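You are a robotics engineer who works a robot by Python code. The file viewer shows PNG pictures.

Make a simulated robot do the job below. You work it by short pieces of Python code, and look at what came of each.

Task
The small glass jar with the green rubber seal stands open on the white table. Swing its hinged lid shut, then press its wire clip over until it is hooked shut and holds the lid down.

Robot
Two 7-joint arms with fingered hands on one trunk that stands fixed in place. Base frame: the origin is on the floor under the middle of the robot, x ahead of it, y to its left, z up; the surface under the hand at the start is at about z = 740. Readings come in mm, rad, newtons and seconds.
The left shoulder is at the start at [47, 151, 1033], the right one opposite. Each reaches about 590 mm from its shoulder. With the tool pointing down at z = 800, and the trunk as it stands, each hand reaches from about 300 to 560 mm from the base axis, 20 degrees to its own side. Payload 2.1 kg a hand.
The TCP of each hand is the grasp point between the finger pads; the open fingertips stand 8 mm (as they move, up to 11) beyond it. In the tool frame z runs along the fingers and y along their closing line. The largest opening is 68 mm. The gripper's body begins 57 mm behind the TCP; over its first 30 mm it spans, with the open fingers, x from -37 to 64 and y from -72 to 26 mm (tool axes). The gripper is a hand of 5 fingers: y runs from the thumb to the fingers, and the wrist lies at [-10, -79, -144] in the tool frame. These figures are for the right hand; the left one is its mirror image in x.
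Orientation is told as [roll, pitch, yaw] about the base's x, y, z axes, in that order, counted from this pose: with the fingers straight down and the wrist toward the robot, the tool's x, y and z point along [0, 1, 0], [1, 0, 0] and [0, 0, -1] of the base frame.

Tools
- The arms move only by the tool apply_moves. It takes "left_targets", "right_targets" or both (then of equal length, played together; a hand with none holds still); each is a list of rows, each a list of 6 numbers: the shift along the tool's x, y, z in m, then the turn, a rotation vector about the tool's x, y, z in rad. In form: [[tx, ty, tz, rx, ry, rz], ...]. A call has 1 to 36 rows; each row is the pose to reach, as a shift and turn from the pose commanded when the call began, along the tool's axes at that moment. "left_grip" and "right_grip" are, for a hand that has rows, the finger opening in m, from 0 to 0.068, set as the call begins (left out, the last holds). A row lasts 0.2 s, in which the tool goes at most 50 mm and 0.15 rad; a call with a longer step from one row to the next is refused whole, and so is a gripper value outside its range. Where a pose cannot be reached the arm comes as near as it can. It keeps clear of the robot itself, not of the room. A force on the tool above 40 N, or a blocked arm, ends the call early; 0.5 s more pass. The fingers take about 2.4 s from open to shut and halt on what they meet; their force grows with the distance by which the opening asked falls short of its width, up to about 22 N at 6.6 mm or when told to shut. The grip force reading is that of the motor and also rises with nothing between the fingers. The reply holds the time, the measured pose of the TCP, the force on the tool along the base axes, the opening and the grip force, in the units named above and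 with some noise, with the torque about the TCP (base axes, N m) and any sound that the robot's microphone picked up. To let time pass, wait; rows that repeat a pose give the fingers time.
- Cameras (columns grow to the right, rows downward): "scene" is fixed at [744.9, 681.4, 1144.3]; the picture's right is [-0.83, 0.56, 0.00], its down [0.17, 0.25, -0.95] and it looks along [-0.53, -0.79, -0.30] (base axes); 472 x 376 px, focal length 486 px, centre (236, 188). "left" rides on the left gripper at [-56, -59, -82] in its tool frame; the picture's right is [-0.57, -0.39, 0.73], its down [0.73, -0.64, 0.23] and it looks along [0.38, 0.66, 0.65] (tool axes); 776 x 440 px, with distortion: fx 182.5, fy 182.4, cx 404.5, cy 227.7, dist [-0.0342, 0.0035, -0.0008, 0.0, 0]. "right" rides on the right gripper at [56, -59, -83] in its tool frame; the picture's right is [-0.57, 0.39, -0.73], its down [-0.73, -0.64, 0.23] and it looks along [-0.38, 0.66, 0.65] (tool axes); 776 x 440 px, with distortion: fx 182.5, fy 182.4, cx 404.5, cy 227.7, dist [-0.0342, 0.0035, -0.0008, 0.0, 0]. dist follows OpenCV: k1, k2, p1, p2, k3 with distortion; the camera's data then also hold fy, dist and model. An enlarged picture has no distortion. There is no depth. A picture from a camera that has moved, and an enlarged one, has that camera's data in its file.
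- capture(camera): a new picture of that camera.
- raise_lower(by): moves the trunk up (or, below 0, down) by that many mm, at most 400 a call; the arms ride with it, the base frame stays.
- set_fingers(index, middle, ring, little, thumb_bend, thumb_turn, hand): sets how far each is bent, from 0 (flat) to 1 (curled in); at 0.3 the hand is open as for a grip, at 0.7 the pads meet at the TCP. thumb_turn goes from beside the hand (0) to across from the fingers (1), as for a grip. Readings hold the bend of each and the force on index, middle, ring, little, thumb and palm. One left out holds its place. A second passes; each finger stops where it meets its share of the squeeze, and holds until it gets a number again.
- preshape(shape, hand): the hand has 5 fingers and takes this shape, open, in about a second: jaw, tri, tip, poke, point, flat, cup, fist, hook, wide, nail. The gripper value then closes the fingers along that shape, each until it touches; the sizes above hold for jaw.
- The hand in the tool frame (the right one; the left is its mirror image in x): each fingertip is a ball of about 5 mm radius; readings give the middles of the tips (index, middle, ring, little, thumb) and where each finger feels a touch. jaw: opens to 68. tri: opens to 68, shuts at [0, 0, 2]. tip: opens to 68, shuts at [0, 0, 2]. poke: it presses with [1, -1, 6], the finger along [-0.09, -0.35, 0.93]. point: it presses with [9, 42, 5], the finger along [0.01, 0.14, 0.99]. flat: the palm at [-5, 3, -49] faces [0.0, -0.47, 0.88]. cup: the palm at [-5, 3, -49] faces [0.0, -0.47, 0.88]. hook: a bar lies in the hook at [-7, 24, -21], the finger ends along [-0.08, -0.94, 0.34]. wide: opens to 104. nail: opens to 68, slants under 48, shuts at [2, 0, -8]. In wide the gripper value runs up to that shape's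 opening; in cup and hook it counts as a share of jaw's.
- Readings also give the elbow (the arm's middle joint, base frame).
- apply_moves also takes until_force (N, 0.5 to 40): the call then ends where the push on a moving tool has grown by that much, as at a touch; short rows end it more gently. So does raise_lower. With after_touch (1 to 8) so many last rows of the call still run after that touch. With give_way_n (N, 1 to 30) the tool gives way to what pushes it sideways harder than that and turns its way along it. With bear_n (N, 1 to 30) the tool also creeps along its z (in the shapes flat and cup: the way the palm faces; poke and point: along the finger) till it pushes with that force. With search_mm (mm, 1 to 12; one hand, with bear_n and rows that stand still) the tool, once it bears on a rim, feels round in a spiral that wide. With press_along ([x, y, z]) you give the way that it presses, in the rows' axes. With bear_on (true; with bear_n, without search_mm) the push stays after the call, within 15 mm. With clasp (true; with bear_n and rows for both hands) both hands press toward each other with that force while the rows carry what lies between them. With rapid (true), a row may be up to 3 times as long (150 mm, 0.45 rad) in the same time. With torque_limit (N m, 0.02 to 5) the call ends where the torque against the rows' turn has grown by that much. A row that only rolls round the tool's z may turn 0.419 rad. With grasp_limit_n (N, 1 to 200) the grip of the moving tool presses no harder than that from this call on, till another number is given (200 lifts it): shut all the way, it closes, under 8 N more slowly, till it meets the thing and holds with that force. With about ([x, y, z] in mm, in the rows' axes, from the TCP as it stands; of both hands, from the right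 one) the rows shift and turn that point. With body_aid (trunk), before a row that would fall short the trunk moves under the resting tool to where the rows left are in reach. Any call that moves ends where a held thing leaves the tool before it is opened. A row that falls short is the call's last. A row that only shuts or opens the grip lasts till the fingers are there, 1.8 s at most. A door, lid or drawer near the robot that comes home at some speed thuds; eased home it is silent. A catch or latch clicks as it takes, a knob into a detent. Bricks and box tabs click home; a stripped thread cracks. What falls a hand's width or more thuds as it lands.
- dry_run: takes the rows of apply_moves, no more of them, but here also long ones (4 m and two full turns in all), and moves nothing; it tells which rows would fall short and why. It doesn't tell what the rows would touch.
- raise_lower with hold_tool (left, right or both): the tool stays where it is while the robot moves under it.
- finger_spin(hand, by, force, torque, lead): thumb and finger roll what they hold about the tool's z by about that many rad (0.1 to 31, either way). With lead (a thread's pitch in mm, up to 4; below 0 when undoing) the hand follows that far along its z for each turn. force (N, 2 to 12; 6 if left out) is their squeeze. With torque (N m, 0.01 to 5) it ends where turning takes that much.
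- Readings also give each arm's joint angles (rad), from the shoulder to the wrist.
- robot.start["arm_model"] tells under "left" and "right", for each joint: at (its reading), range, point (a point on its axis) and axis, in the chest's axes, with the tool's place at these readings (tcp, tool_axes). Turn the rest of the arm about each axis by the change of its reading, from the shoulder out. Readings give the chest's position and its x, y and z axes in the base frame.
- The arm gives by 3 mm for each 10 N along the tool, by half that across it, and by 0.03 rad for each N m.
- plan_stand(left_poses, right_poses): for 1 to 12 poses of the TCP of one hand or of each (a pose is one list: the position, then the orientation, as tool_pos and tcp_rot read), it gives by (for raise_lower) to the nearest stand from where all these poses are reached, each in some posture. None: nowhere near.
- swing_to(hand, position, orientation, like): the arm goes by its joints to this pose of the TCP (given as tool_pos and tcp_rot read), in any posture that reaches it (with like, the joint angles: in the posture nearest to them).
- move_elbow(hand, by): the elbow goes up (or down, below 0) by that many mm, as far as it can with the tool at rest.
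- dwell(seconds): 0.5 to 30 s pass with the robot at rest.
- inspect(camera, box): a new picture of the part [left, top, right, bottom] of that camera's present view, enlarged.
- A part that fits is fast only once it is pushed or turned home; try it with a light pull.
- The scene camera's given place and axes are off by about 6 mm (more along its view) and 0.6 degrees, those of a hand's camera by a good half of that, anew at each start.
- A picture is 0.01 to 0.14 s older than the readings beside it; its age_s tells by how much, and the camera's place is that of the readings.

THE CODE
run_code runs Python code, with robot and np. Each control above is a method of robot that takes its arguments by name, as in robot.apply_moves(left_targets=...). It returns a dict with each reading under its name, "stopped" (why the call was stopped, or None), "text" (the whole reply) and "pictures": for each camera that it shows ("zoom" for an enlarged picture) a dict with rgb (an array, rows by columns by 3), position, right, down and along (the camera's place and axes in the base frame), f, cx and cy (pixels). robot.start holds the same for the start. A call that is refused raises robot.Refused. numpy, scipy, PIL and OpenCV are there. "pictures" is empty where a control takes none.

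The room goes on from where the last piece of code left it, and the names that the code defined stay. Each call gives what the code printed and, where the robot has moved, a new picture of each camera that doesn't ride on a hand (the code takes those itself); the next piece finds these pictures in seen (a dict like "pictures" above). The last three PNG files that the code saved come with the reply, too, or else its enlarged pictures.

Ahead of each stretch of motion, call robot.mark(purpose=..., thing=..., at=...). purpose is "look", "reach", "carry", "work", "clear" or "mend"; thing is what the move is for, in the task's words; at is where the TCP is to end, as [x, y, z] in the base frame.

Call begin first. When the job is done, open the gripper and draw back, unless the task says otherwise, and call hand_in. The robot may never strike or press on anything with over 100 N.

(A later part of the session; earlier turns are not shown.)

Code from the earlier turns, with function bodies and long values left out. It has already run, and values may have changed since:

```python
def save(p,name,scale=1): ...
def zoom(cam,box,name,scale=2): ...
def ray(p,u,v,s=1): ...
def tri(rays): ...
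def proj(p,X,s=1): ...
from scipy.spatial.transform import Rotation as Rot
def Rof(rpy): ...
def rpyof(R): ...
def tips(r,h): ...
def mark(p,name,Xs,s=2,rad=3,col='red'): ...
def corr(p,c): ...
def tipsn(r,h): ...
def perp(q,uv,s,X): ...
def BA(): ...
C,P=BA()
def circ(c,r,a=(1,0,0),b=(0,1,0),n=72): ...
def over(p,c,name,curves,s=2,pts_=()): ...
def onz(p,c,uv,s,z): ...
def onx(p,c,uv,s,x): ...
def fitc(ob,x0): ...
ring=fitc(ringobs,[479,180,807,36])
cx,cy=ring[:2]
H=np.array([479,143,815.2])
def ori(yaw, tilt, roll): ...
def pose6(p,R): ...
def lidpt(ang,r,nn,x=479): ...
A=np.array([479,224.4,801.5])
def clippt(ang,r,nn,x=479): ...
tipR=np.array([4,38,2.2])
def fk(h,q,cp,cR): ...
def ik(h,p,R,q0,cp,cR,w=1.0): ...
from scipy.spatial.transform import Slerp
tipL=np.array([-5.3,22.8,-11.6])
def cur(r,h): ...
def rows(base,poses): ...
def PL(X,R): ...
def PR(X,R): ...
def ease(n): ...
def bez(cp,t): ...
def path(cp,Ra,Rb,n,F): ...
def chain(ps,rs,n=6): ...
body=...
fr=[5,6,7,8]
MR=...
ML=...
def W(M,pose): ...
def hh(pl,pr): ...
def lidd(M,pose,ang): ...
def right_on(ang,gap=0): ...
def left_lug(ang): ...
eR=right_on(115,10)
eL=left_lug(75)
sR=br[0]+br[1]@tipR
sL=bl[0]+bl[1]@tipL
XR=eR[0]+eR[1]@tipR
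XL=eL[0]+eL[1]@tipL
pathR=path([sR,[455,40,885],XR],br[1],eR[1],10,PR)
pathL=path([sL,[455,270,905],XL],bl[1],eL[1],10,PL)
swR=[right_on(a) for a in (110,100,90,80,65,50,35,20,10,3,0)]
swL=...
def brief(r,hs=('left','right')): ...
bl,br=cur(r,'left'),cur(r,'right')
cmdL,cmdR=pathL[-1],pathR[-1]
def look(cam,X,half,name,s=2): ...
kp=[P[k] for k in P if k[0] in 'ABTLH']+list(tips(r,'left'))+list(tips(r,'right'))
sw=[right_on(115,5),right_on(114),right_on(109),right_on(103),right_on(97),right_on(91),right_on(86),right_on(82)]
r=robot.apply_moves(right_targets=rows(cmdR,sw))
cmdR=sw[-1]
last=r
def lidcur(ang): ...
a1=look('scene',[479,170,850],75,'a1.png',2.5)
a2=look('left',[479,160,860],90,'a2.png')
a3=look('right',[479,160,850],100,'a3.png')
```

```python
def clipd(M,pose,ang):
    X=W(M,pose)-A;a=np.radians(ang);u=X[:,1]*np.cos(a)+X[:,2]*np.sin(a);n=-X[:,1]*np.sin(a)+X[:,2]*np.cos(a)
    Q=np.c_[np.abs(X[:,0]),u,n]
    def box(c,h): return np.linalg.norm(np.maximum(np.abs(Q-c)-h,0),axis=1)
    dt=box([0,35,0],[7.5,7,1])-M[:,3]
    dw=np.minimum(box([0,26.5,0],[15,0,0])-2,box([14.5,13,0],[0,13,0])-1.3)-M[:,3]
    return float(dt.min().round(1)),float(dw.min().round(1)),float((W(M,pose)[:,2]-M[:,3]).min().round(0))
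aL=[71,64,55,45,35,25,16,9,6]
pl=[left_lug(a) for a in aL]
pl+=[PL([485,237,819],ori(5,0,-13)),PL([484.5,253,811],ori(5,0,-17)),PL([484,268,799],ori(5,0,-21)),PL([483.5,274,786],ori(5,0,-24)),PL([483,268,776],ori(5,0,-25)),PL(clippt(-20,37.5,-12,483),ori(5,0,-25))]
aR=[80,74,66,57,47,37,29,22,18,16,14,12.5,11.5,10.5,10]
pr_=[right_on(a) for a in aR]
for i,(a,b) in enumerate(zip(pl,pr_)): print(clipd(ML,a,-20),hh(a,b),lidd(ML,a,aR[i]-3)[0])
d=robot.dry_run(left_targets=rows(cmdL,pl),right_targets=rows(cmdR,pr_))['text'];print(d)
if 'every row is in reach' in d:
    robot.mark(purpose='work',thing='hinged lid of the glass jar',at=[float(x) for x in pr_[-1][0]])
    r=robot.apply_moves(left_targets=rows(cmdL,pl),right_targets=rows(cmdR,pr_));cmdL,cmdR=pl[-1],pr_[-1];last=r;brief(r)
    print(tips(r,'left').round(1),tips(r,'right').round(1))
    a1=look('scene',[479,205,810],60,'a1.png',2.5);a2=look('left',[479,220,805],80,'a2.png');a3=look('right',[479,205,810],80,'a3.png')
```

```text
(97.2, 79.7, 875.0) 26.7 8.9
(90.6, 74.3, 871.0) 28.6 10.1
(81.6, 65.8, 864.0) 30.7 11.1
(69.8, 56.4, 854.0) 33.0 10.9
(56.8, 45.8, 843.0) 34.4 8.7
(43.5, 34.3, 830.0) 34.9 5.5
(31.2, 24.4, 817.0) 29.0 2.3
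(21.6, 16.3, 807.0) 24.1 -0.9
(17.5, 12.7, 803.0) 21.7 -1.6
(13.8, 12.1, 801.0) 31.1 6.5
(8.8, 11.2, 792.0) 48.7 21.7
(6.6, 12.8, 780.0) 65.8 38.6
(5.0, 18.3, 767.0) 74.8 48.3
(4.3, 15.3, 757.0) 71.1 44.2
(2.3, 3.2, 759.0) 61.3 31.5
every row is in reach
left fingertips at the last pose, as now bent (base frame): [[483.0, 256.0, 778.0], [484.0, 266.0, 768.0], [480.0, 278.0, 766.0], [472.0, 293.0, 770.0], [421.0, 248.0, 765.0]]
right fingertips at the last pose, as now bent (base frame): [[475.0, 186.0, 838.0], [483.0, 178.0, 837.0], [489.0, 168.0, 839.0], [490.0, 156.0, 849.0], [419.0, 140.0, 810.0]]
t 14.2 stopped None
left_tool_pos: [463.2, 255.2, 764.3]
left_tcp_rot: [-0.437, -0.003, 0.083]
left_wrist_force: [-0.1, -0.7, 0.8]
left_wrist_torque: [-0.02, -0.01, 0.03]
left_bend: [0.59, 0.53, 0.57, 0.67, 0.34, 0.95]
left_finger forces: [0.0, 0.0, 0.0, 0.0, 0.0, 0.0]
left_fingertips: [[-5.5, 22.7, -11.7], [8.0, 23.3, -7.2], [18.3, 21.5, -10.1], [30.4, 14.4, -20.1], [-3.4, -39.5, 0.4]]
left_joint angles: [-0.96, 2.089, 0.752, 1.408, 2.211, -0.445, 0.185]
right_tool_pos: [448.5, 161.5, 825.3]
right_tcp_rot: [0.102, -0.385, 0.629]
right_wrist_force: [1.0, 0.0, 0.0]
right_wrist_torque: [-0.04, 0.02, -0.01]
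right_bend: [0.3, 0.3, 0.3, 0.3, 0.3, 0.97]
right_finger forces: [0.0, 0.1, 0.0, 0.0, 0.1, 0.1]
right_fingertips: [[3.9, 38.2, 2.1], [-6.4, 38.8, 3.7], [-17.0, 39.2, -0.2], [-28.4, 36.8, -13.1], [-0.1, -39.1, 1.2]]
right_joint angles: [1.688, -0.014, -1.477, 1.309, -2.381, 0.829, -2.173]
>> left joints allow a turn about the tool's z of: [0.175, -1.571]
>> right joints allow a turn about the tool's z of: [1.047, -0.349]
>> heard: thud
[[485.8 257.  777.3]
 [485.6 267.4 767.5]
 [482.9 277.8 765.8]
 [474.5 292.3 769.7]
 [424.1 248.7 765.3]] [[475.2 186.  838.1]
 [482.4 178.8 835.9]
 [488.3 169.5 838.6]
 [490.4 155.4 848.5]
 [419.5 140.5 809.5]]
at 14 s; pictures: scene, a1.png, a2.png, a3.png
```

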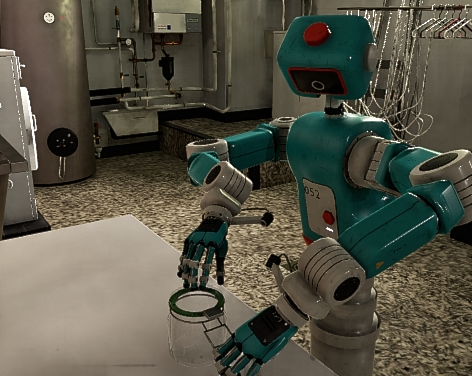

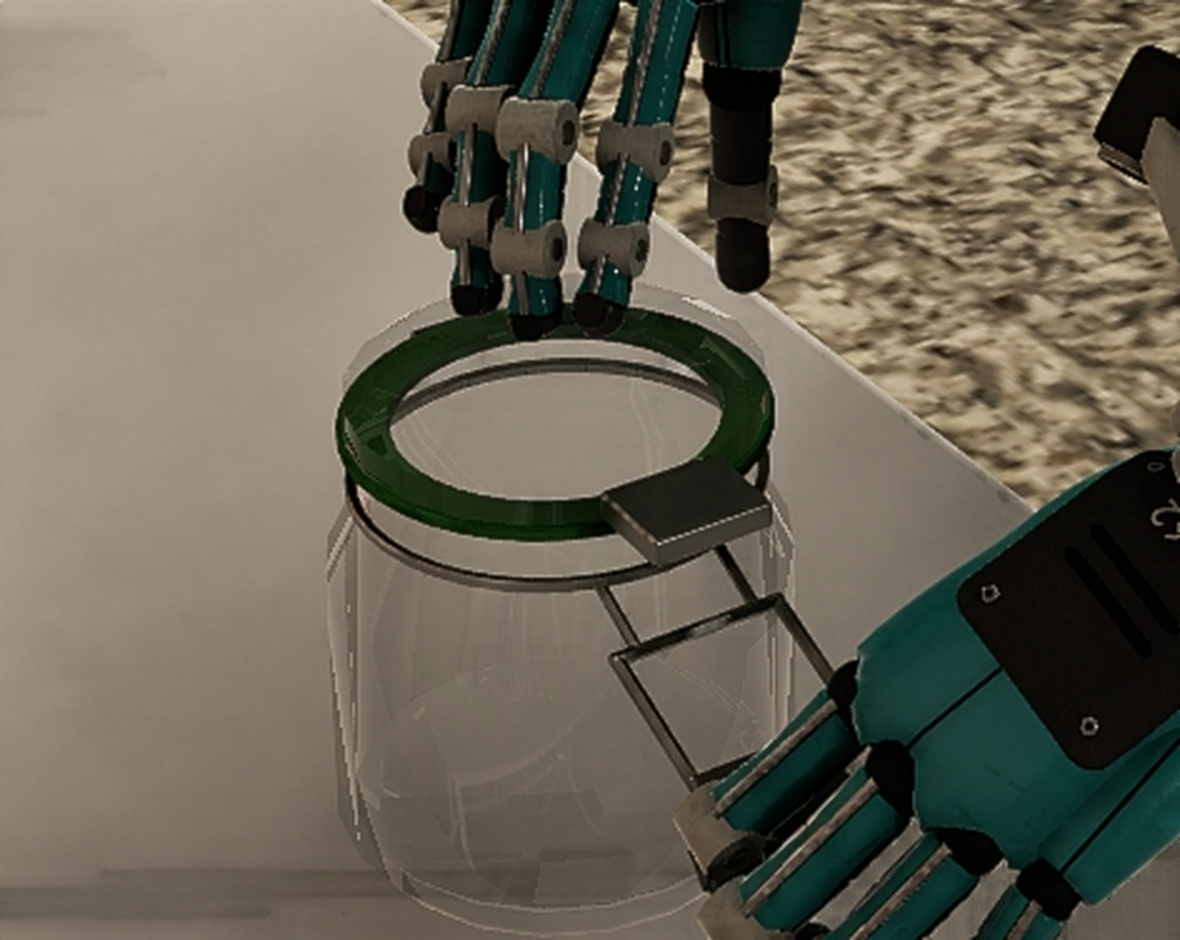

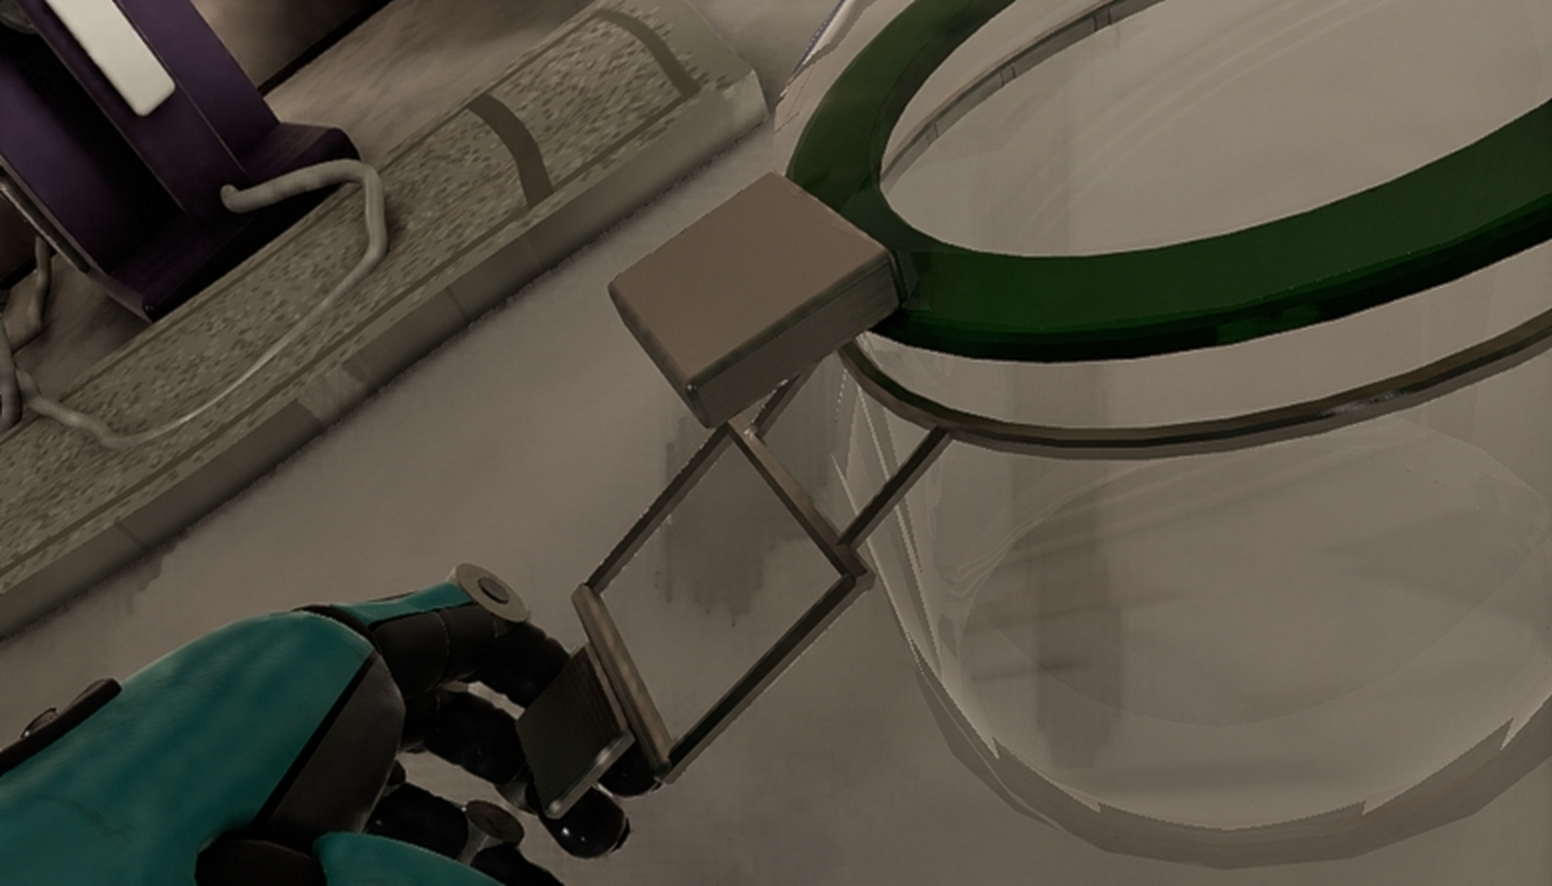

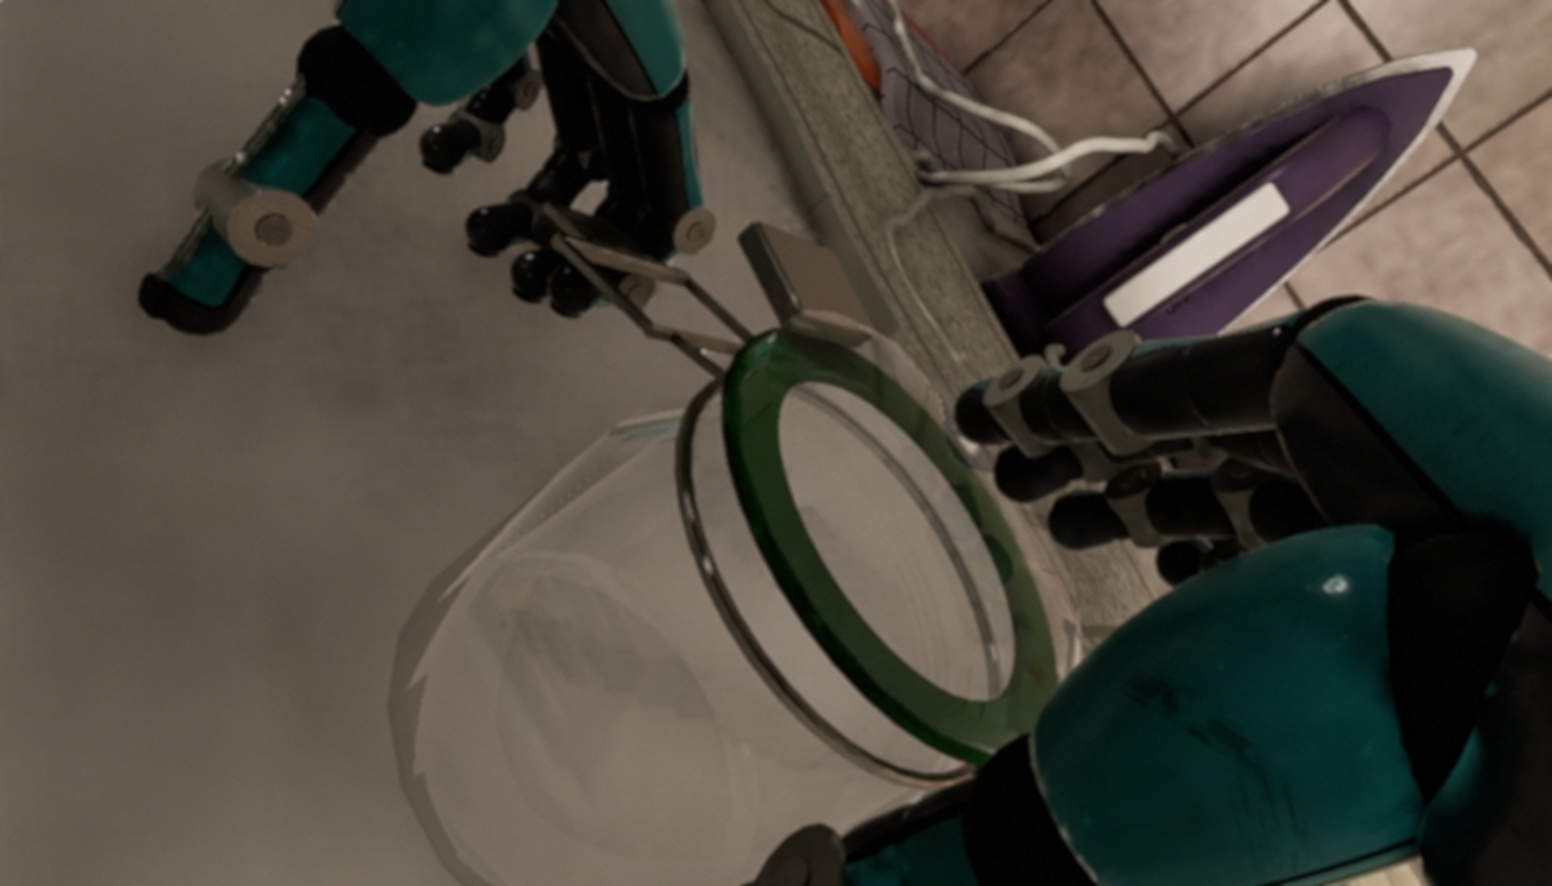

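```python
for k,(s_,l_,r_) in {'lugTop1':((655,537),(610,288),(820,245)),'lugTop2':((768,504),(692,389),(757,223)),'lugIn1':((603,492),(774,171),None),'lugIn2':((714,458),(889,254),(800,312)),'A1':((613,657),(733,425),(748,348)),'A2':((779,597),(866,577),(652,331)),'B1':((696,783),(582,592),(686,277)),'B2':(None,(664,770),(558,240))}.items():
    rs=[ray(corr(p,C[c]),*uv,s) for p,c,uv,s in ((a1,'s',s_,2.5),(a2,'l',l_,2),(a3,'r',r_,2)) if uv]
    X,e=tri(rs);print(k,X.round(1),e)
Rp=ori(38,22,3)
pp=[PR([475.5,186.5,834.5],ori(38,22,4)),PR([476,187,832],Rp)]
pp+= [pp[-1]]*4
robot.mark(purpose='work',thing='hinged lid of the glass jar',at=[float(x) for x in pp[-1][0]])
r=robot.apply_moves(right_targets=rows(cmdR,pp),bear_n=12,bear_on=True,press_along=[float(x) for x in cmdR[1].T@[0,0,-1]])
last=r;brief(r);print(tips(r,'right').round(1))
a1=look('scene',[479,205,810],60,'a1.png',2.5);a2=look('left',[479,220,805],80,'a2.png');a3=look('right',[479,205,810],80,'a3.png')
```

```text
lugTop1 [487.6 230.  823. ] [2.0, 0.5, 2.2]
lugTop2 [468.  229.7 822.7] [0.6, 0.3, 0.6]
lugIn1 [488.8 212.6 822.9] [0.5, 0.5]
lugIn2 [468.  213.3 822.7] [0.7, 0.2, 0.8]
A1 [492.3 225.3 800.5] [2.5, 1.0, 3.4]
A2 [463.  224.3 801.3] [0.4, 0.4, 0.6]
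B1 [493.3 248.3 792.5] [0.4, 0.7, 0.9]
B2 [462.2 248.1 793.4] [0.8, 0.8]
t 16.2 stopped None
left_tool_pos: [461.2, 254.5, 764.1]
left_tcp_rot: [-0.437, -0.002, 0.086]
left_wrist_force: [0.1, -1.0, 0.0]
left_mean force: [0.02, 0.17, -0.09]
left_wrist_torque: [0.0, 0.02, 0.01]
left_bend: [0.59, 0.53, 0.57, 0.67, 0.34, 0.95]
left_finger forces: [0.0, 0.1, 0.0, 0.0, 0.1, 0.1]
left_fingertips: [[-5.5, 22.7, -11.7], [8.0, 23.3, -7.2], [18.3, 21.5, -10.1], [30.4, 14.4, -20.1], [-3.4, -39.5, 0.4]]
left_joint angles: [-0.974, 2.094, 0.763, 1.393, 2.222, -0.449, 0.175]
right_tool_pos: [447.6, 161.9, 819.4]
right_tcp_rot: [0.052, -0.41, 0.647]
right_wrist_force: [-0.6, -0.9, 15.3]
right_mean force: [-2.18, -2.0, 12.75]
right_still pressing with: 12
right_wrist_torque: [0.33, -0.56, -0.05]
right_bend: [0.29, 0.27, 0.3, 0.3, 0.3, 0.97]
right_finger forces: [4.3, 9.5, 1.5, 0.0, 0.1, 0.0]
right_fingertips: [[4.4, 38.7, 1.4], [-7.5, 42.0, 1.8], [-17.0, 39.2, -0.2], [-28.4, 36.8, -13.1], [-0.1, -39.1, 1.2]]
right_touch: [[3.2, 37.6, 4.3], [-9.9, 44.2, 6.0], [-17.8, 36.8, 3.7], -, -]
right_joint angles: [1.672, -0.024, -1.503, 1.306, -2.452, 0.82, -2.152]
>> right joints allow a turn about the tool's z of: [1.047, -0.349]
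[[473.6 187.1 833.8]
 [483.5 179.7 834.1]
 [486.7 170.2 834.4]
 [488.3 156.3 844.7]
 [419.4 140.5 802.7]]
at 16 s; pictures: scene, a1.png, a2.png, a3.png
```

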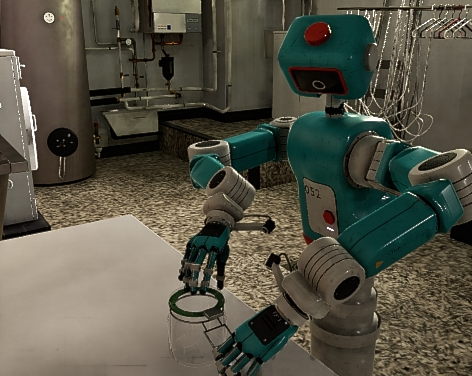

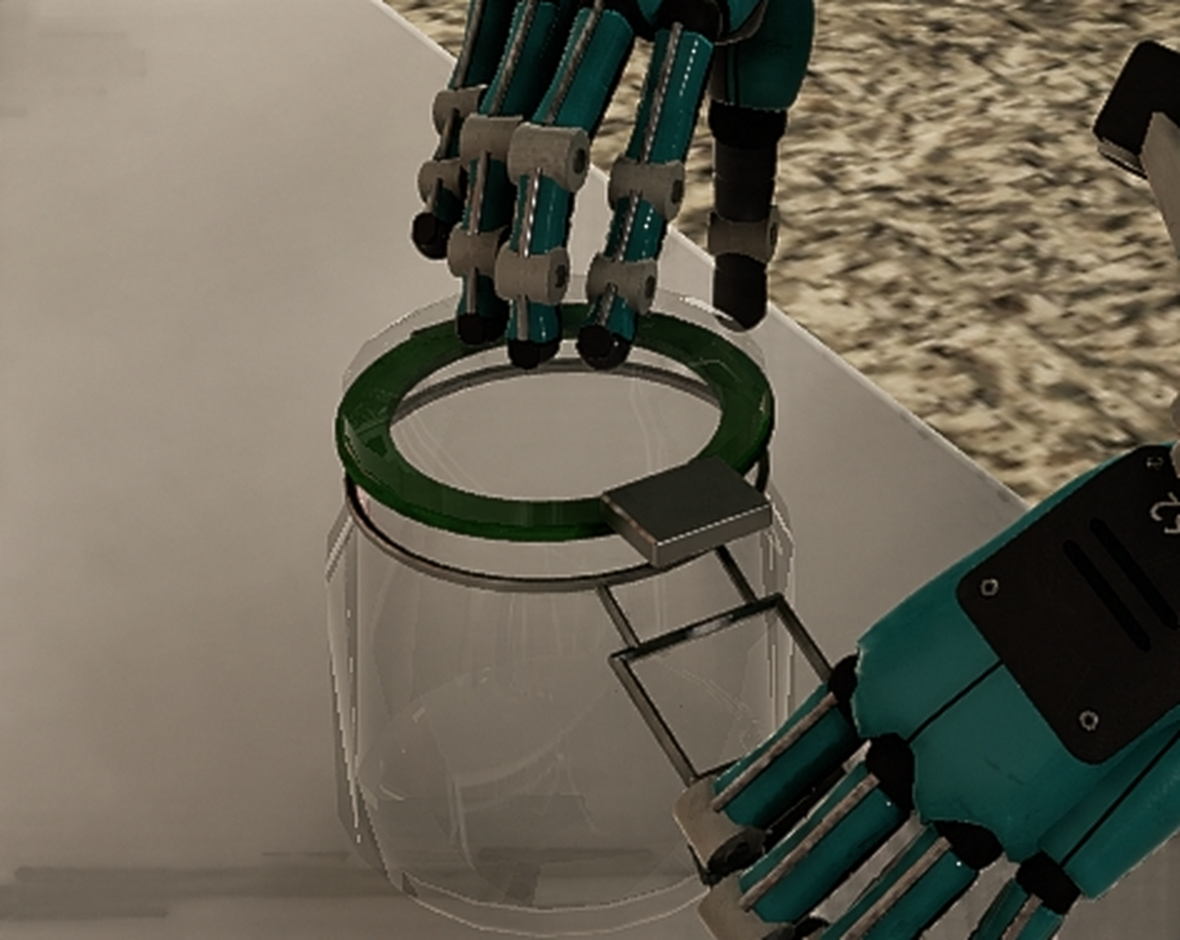

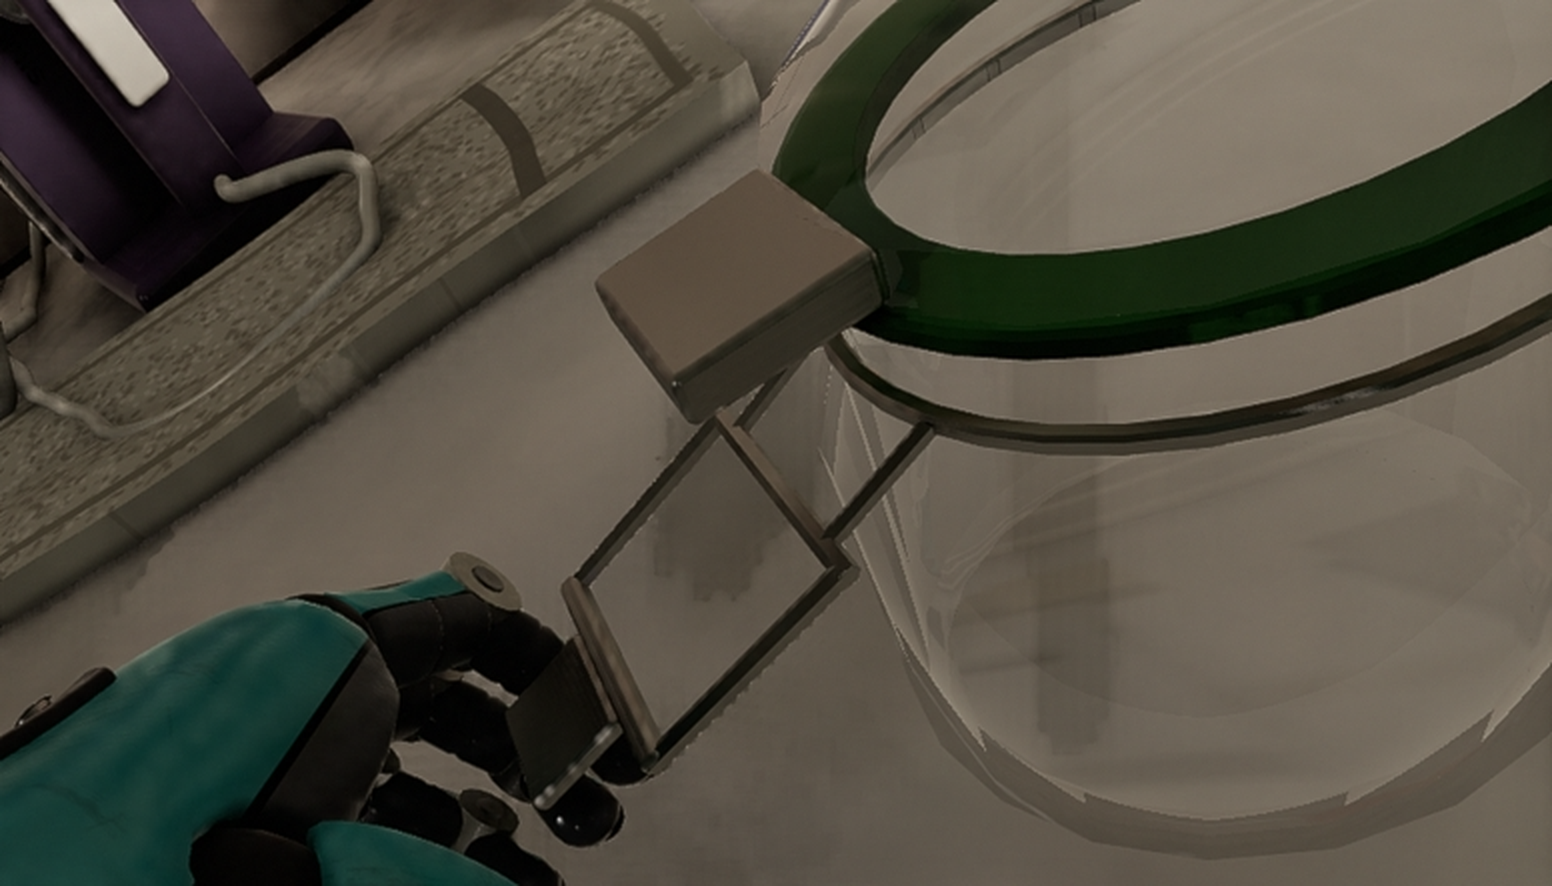

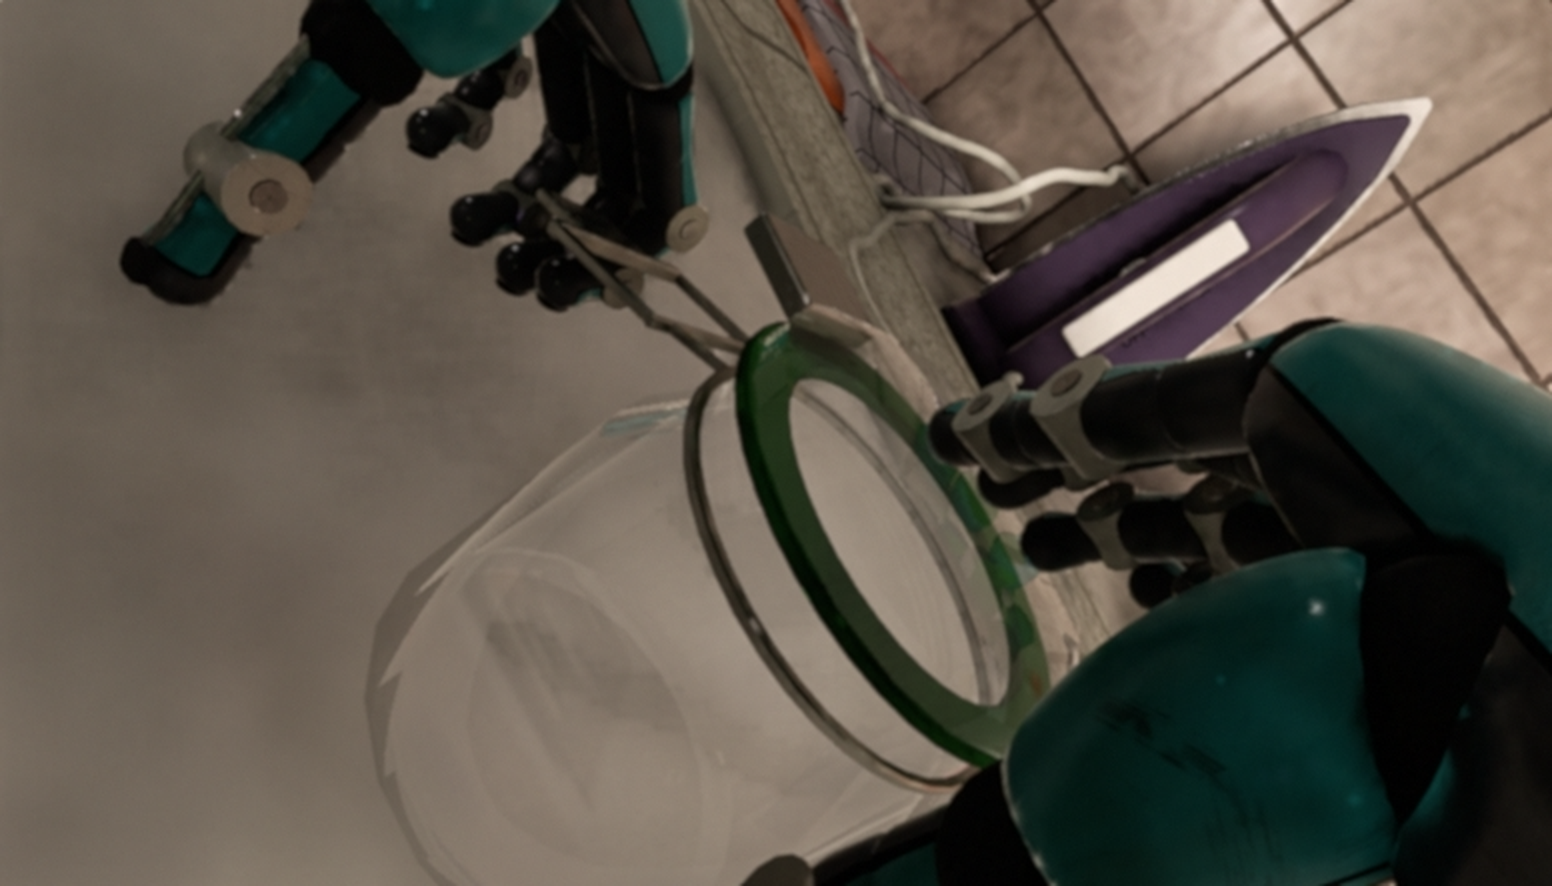

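```python
def left_clip(th,nn=-6.5):
    f=np.clip((th+20)/105,0,1)
    return PL(clippt(th,37.5-1.5*f,nn,483-6*f),ori(5,0,-25+19*f))
ths=[-18,-8,4,16,28,40,51,61,70,78]
pl=[left_clip(t) for t in ths]
for t in ths+[90,100,110]: print(t,clipd(ML,left_clip(t),t),hh(left_clip(t),cur(last,'right')))
d=robot.dry_run(left_targets=rows(cmdL,pl+[left_clip(95),left_clip(115)]))['text'];print(d)
if 'every row is in reach' in d:
    robot.mark(purpose='work',thing='wire clip of the glass jar',at=[float(x) for x in pl[-1][0]])
    r=robot.apply_moves(left_targets=rows(cmdL,pl),until_force=8);last=r;brief(r)
    cmdL=pl[-1] if r['stopped'] is None else cur(r,'left')
    print(tips(r,'left').round(1),tips(r,'right').round(1))
    a1=look('scene',[479,205,820],60,'a1.png',2.5);a2=look('left',[479,220,820],60,'a2.png');a3=look('right',[479,220,822],50,'a3.png')
```

```text
-18 (-1.8, 3.3, 765.0) 58.7
-8 (-2.1, 4.0, 771.0) 58.5
4 (-2.2, 4.5, 779.0) 57.5
16 (-2.2, 5.0, 787.0) 55.8
28 (-2.2, 5.2, 794.0) 53.5
40 (-2.1, 5.0, 802.0) 50.0
51 (-1.8, 4.9, 807.0) 45.9
61 (-1.7, 4.8, 812.0) 41.9
70 (-1.3, 4.7, 815.0) 37.1
78 (-0.9, 4.6, 817.0) 32.5
90 (-0.2, 4.5, 819.0) 26.6
100 (0.5, 4.5, 820.0) 21.9
110 (0.5, 4.5, 819.0) 16.8
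every row is in reach
left fingertips at the last pose, as now bent (base frame): [[477.0, 216.0, 837.0], [478.0, 228.0, 831.0], [474.0, 240.0, 833.0], [466.0, 252.0, 842.0], [415.0, 212.0, 824.0]]
t 19.5 stopped None
left_tool_pos: [454.6, 241.7, 823.3]
left_tcp_rot: [-0.122, -0.001, 0.087]
left_wrist_force: [0.7, -0.5, -1.1]
left_wrist_torque: [-0.03, 0.01, 0.02]
left_bend: [0.59, 0.53, 0.57, 0.67, 0.34, 0.95]
left_finger forces: [0.0, 0.0, 0.0, 0.1, 0.0, 0.0]
left_fingertips: [[-5.5, 22.7, -11.7], [8.0, 23.3, -7.2], [18.3, 21.5, -10.1], [30.4, 14.4, -20.1], [-3.4, -39.5, 0.4]]
left_joint angles: [-0.524, 2.332, 0.4, 1.607, 1.843, -0.529, 0.681]
right_tool_pos: [448.8, 162.8, 821.2]
right_tcp_rot: [0.052, -0.404, 0.646]
right_wrist_force: [2.7, 1.1, 11.6]
right_still pressing with: 12
right_wrist_torque: [0.21, -0.46, 0.02]
right_bend: [0.29, 0.29, 0.3, 0.3, 0.3, 0.97]
right_finger forces: [0.0, 12.2, 0.0, 0.0, 0.0, 0.1]
right_fingertips: [[4.4, 38.7, 1.4], [-6.7, 39.6, 1.9], [-17.0, 39.2, -0.2], [-28.4, 36.8, -13.1], [-0.1, -39.1, 1.2]]
right_touch: [-, [-9.7, 41.7, 7.1], -, -, -]
right_joint angles: [1.676, -0.028, -1.503, 1.3, -2.442, 0.824, -2.157]
>> left joints allow a turn about the tool's z of: [1.222, -1.396]
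>> heard: click
[[477.6 239.7 835.6]
 [477.  252.5 829.5]
 [474.3 262.9 831.1]
 [466.1 275.4 839.6]
 [415.5 234.9 823.3]] [[474.9 188.1 835.3]
 [482.5 180.  834.7]
 [488.  171.1 836. ]
 [489.7 157.2 846.3]
 [420.5 141.4 804.7]]
at 19 s; pictures: scene, a1.png, a2.png, a3.png
```

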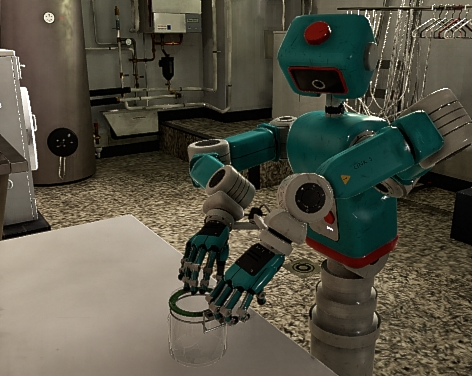

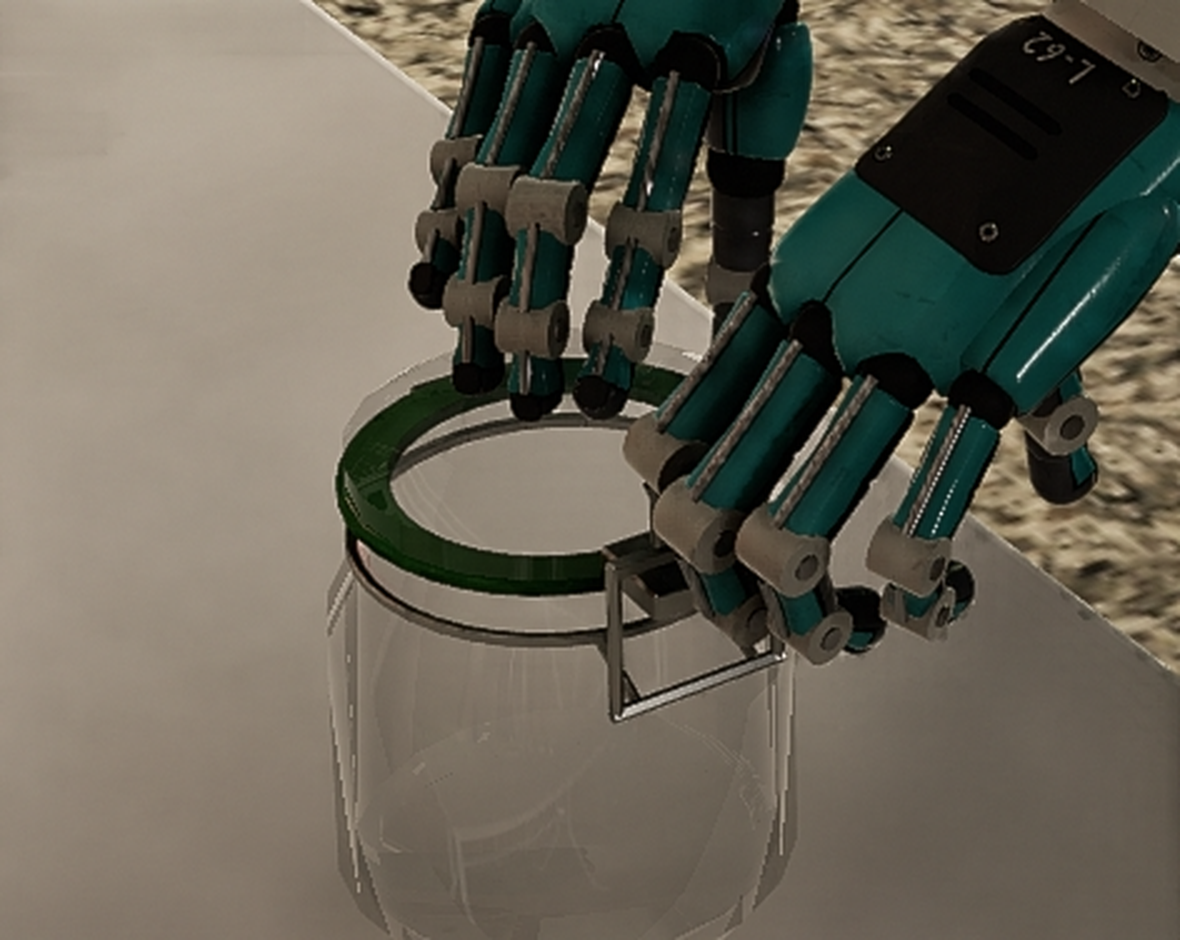

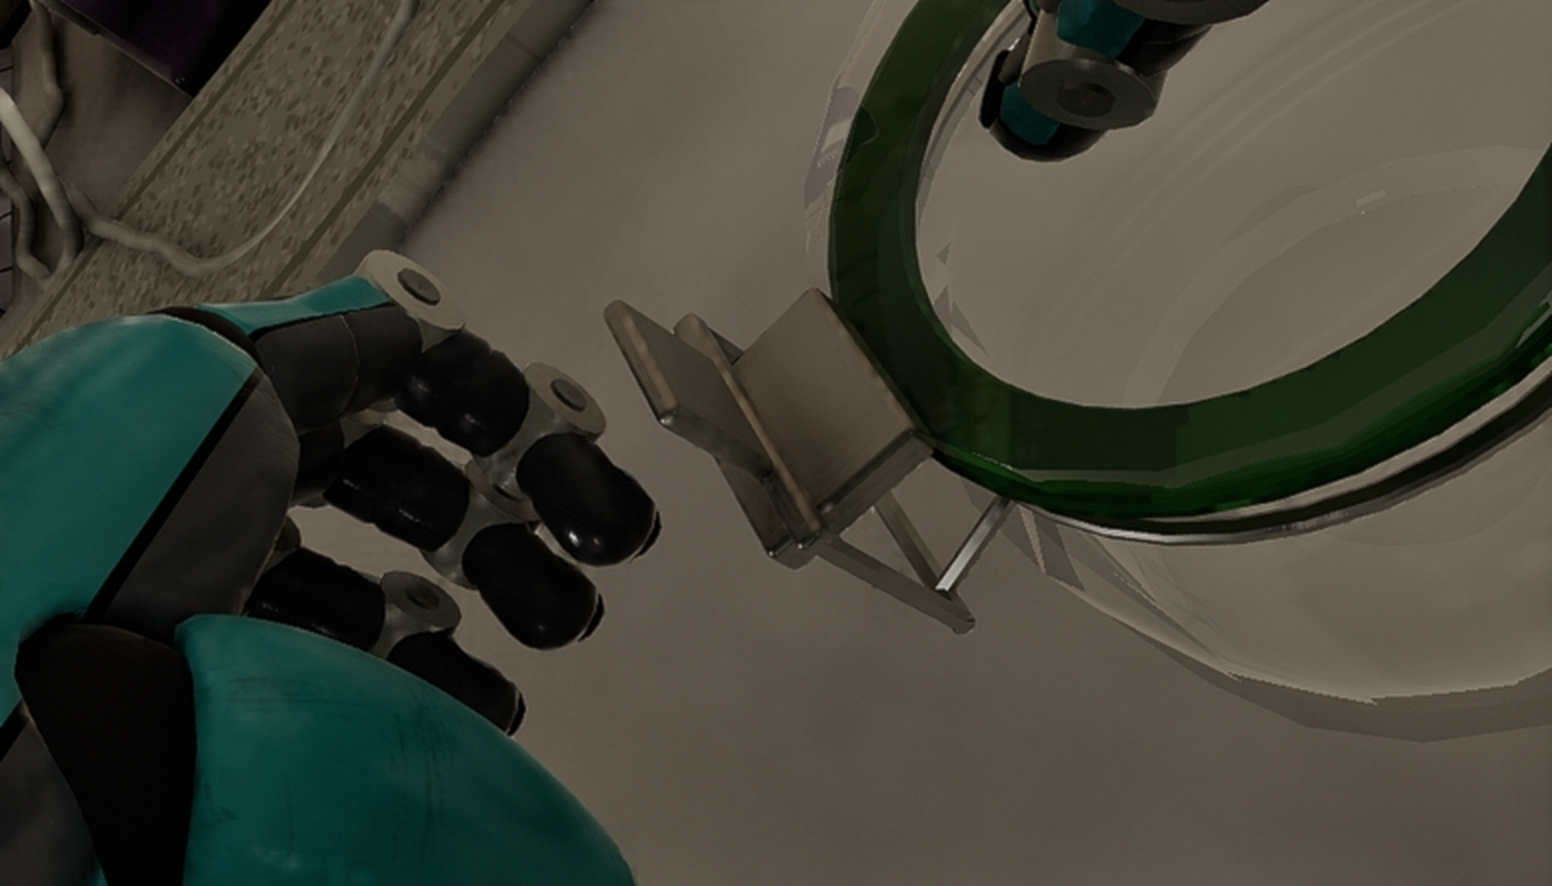

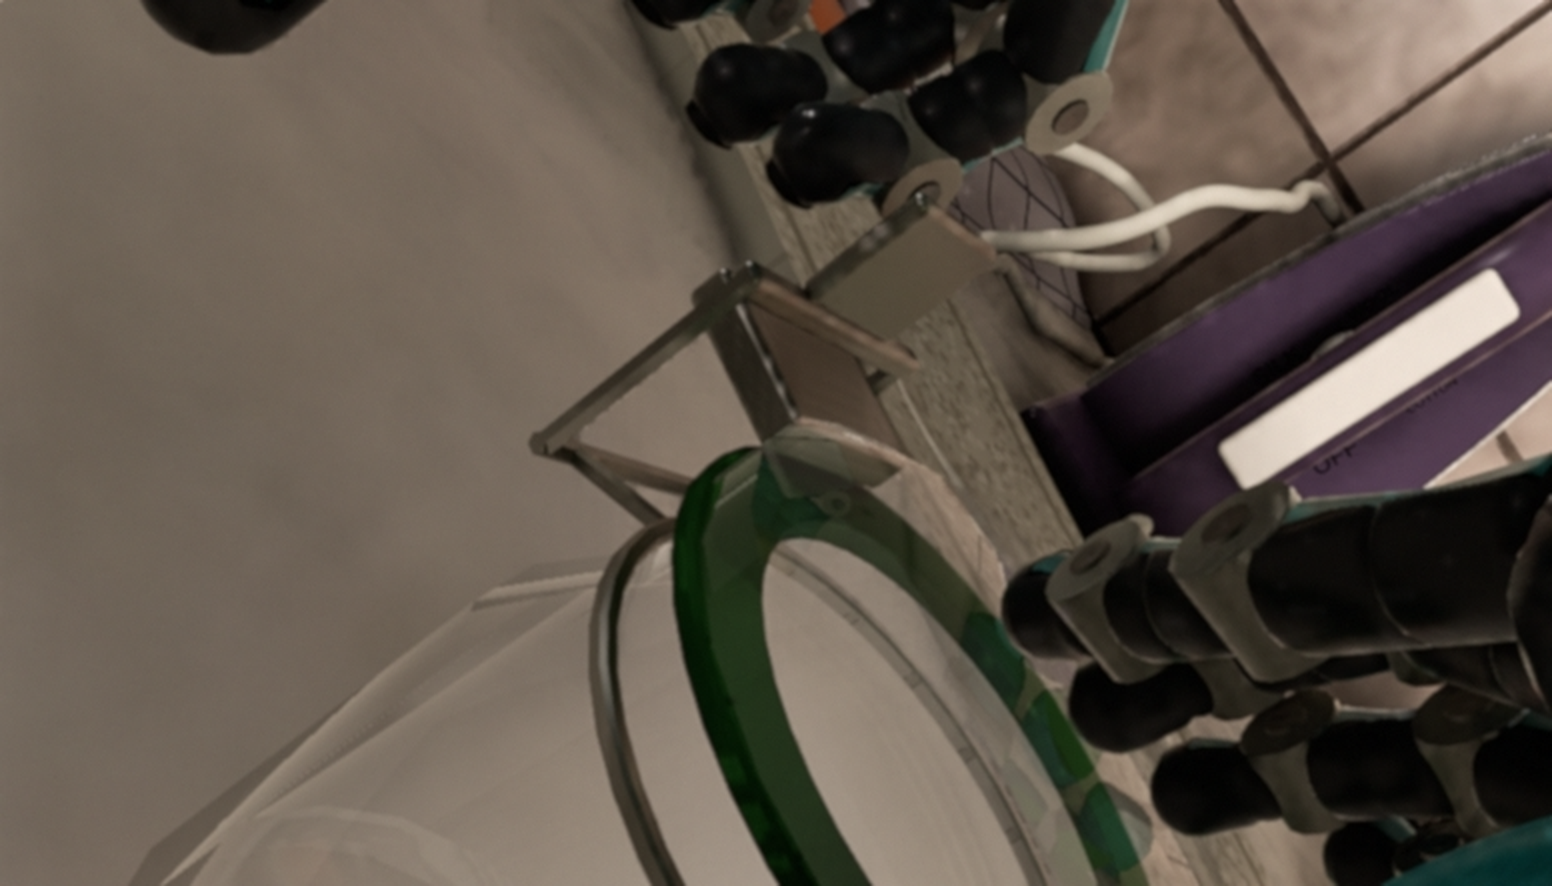

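```python
Q={}
for k,(s_,l_,r_) in {'A2':((779,655),(962,625),(541,442)),'B2':(None,(806,538),(748,270)),'B1':((611,553),(688,323),(912,362)),'T2':(None,(668,415),(922,201)),'T1':(None,(614,308),(998,255))}.items():
    X,e=tri([ray(corr(p,C[c]),*uv,s) for p,c,uv,s in ((a2,'l',l_,2),(a3,'r',r_,2)) if uv]);Q[k]=X;print(k,X.round(1),e)
v=Q['T2']-Q['A2'];print('clip angle',np.degrees(np.arctan2(v[2],v[1])))
b1,b2,b3=a1,a2,a3
pl=[left_clip(t) for t in (83,87,90,92.5,95,97.5,100,102.5,105)]
robot.mark(purpose='work',thing='wire clip of the glass jar',at=[float(x) for x in left_clip(92)[0]])
r=robot.apply_moves(left_targets=rows(cmdL,pl),until_force=2.5);last=r;brief(r)
cmdL=pl[-1] if r['stopped'] is None else cur(r,'left')
print(tips(r,'left').round(1),tips(r,'right').round(1))
a1=look('scene',[479,205,820],60,'a1.png',2.5);a2=look('left',[479,220,820],60,'a2.png');a3=look('right',[479,220,822],50,'a3.png')
```

```text
A2 [462.2 224.4 802. ] [0.7, 0.7]
B2 [463.  225.1 827.3] [1.1, 1.1]
B1 [491.6 223.9 828. ] [0.9, 0.9]
T2 [470.4 224.7 841.8] [1.0, 1.0]
T1 [483.9 223.8 842.5] [0.7, 0.7]
clip angle 89.62787057051052
t 21.2 stopped stopped in row 6 (left hand): the force on the tool changed by as much as was asked; the commanded pose now lies on the row's line, as far along as the tool got
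left_tool_pos: [453.4, 230.9, 827.3]
left_tcp_rot: [-0.106, 0.001, 0.088]
left_wrist_force: [-0.6, 1.3, -0.1]
left_wrist_torque: [-0.02, 0.0, 0.06]
left_bend: [0.6, 0.53, 0.57, 0.67, 0.34, 0.95]
left_finger forces: [1.7, 0.1, 0.1, 0.2, 0.0, 0.0]
left_fingertips: [[-4.1, 22.2, -10.7], [8.0, 23.3, -7.2], [18.3, 21.5, -10.1], [30.4, 14.4, -20.1], [-3.4, -39.5, 0.4]]
left_touch: [[-9.4, 31.9, -14.1], -, -, -, -]
left_joint angles: [-0.527, 2.342, 0.443, 1.634, 1.772, -0.572, 0.763]
right_tool_pos: [448.0, 162.3, 821.6]
right_tcp_rot: [0.051, -0.407, 0.647]
right_wrist_force: [2.0, 0.4, 14.2]
right_still pressing with: 12
right_wrist_torque: [0.2, -0.49, -0.01]
right_bend: [0.32, 0.31, 0.3, 0.3, 0.3, 0.97]
right_finger forces: [0.1, 14.0, 0.0, 0.1, 0.0, 0.0]
right_fingertips: [[3.6, 38.2, 1.9], [-7.4, 37.9, 2.1], [-17.0, 39.2, -0.2], [-28.4, 36.8, -13.1], [-0.1, -39.1, 1.2]]
right_touch: [-, [-9.7, 39.8, 6.9], -, -, -]
right_joint angles: [1.677, -0.024, -1.501, 1.306, -2.443, 0.824, -2.155]
>> left joints allow a turn about the tool's z of: [1.396, -1.396]
>> stopped in row 6 (left hand): the force on the tool changed by as much as was asked; the commanded pose now lies on the row's line, as far along as the tool got
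[[475.8 229.9 838.4]
 [475.9 241.6 833.6]
 [473.1 252.  835.4]
 [464.9 264.4 844.1]
 [414.4 224.  827.3]] [[474.3 186.8 835.1]
 [480.9 178.1 834.3]
 [487.2 170.6 836.5]
 [488.8 156.7 846.9]
 [419.8 140.9 805. ]]
at 21 s; pictures: scene, a1.png, a2.png, a3.png
```

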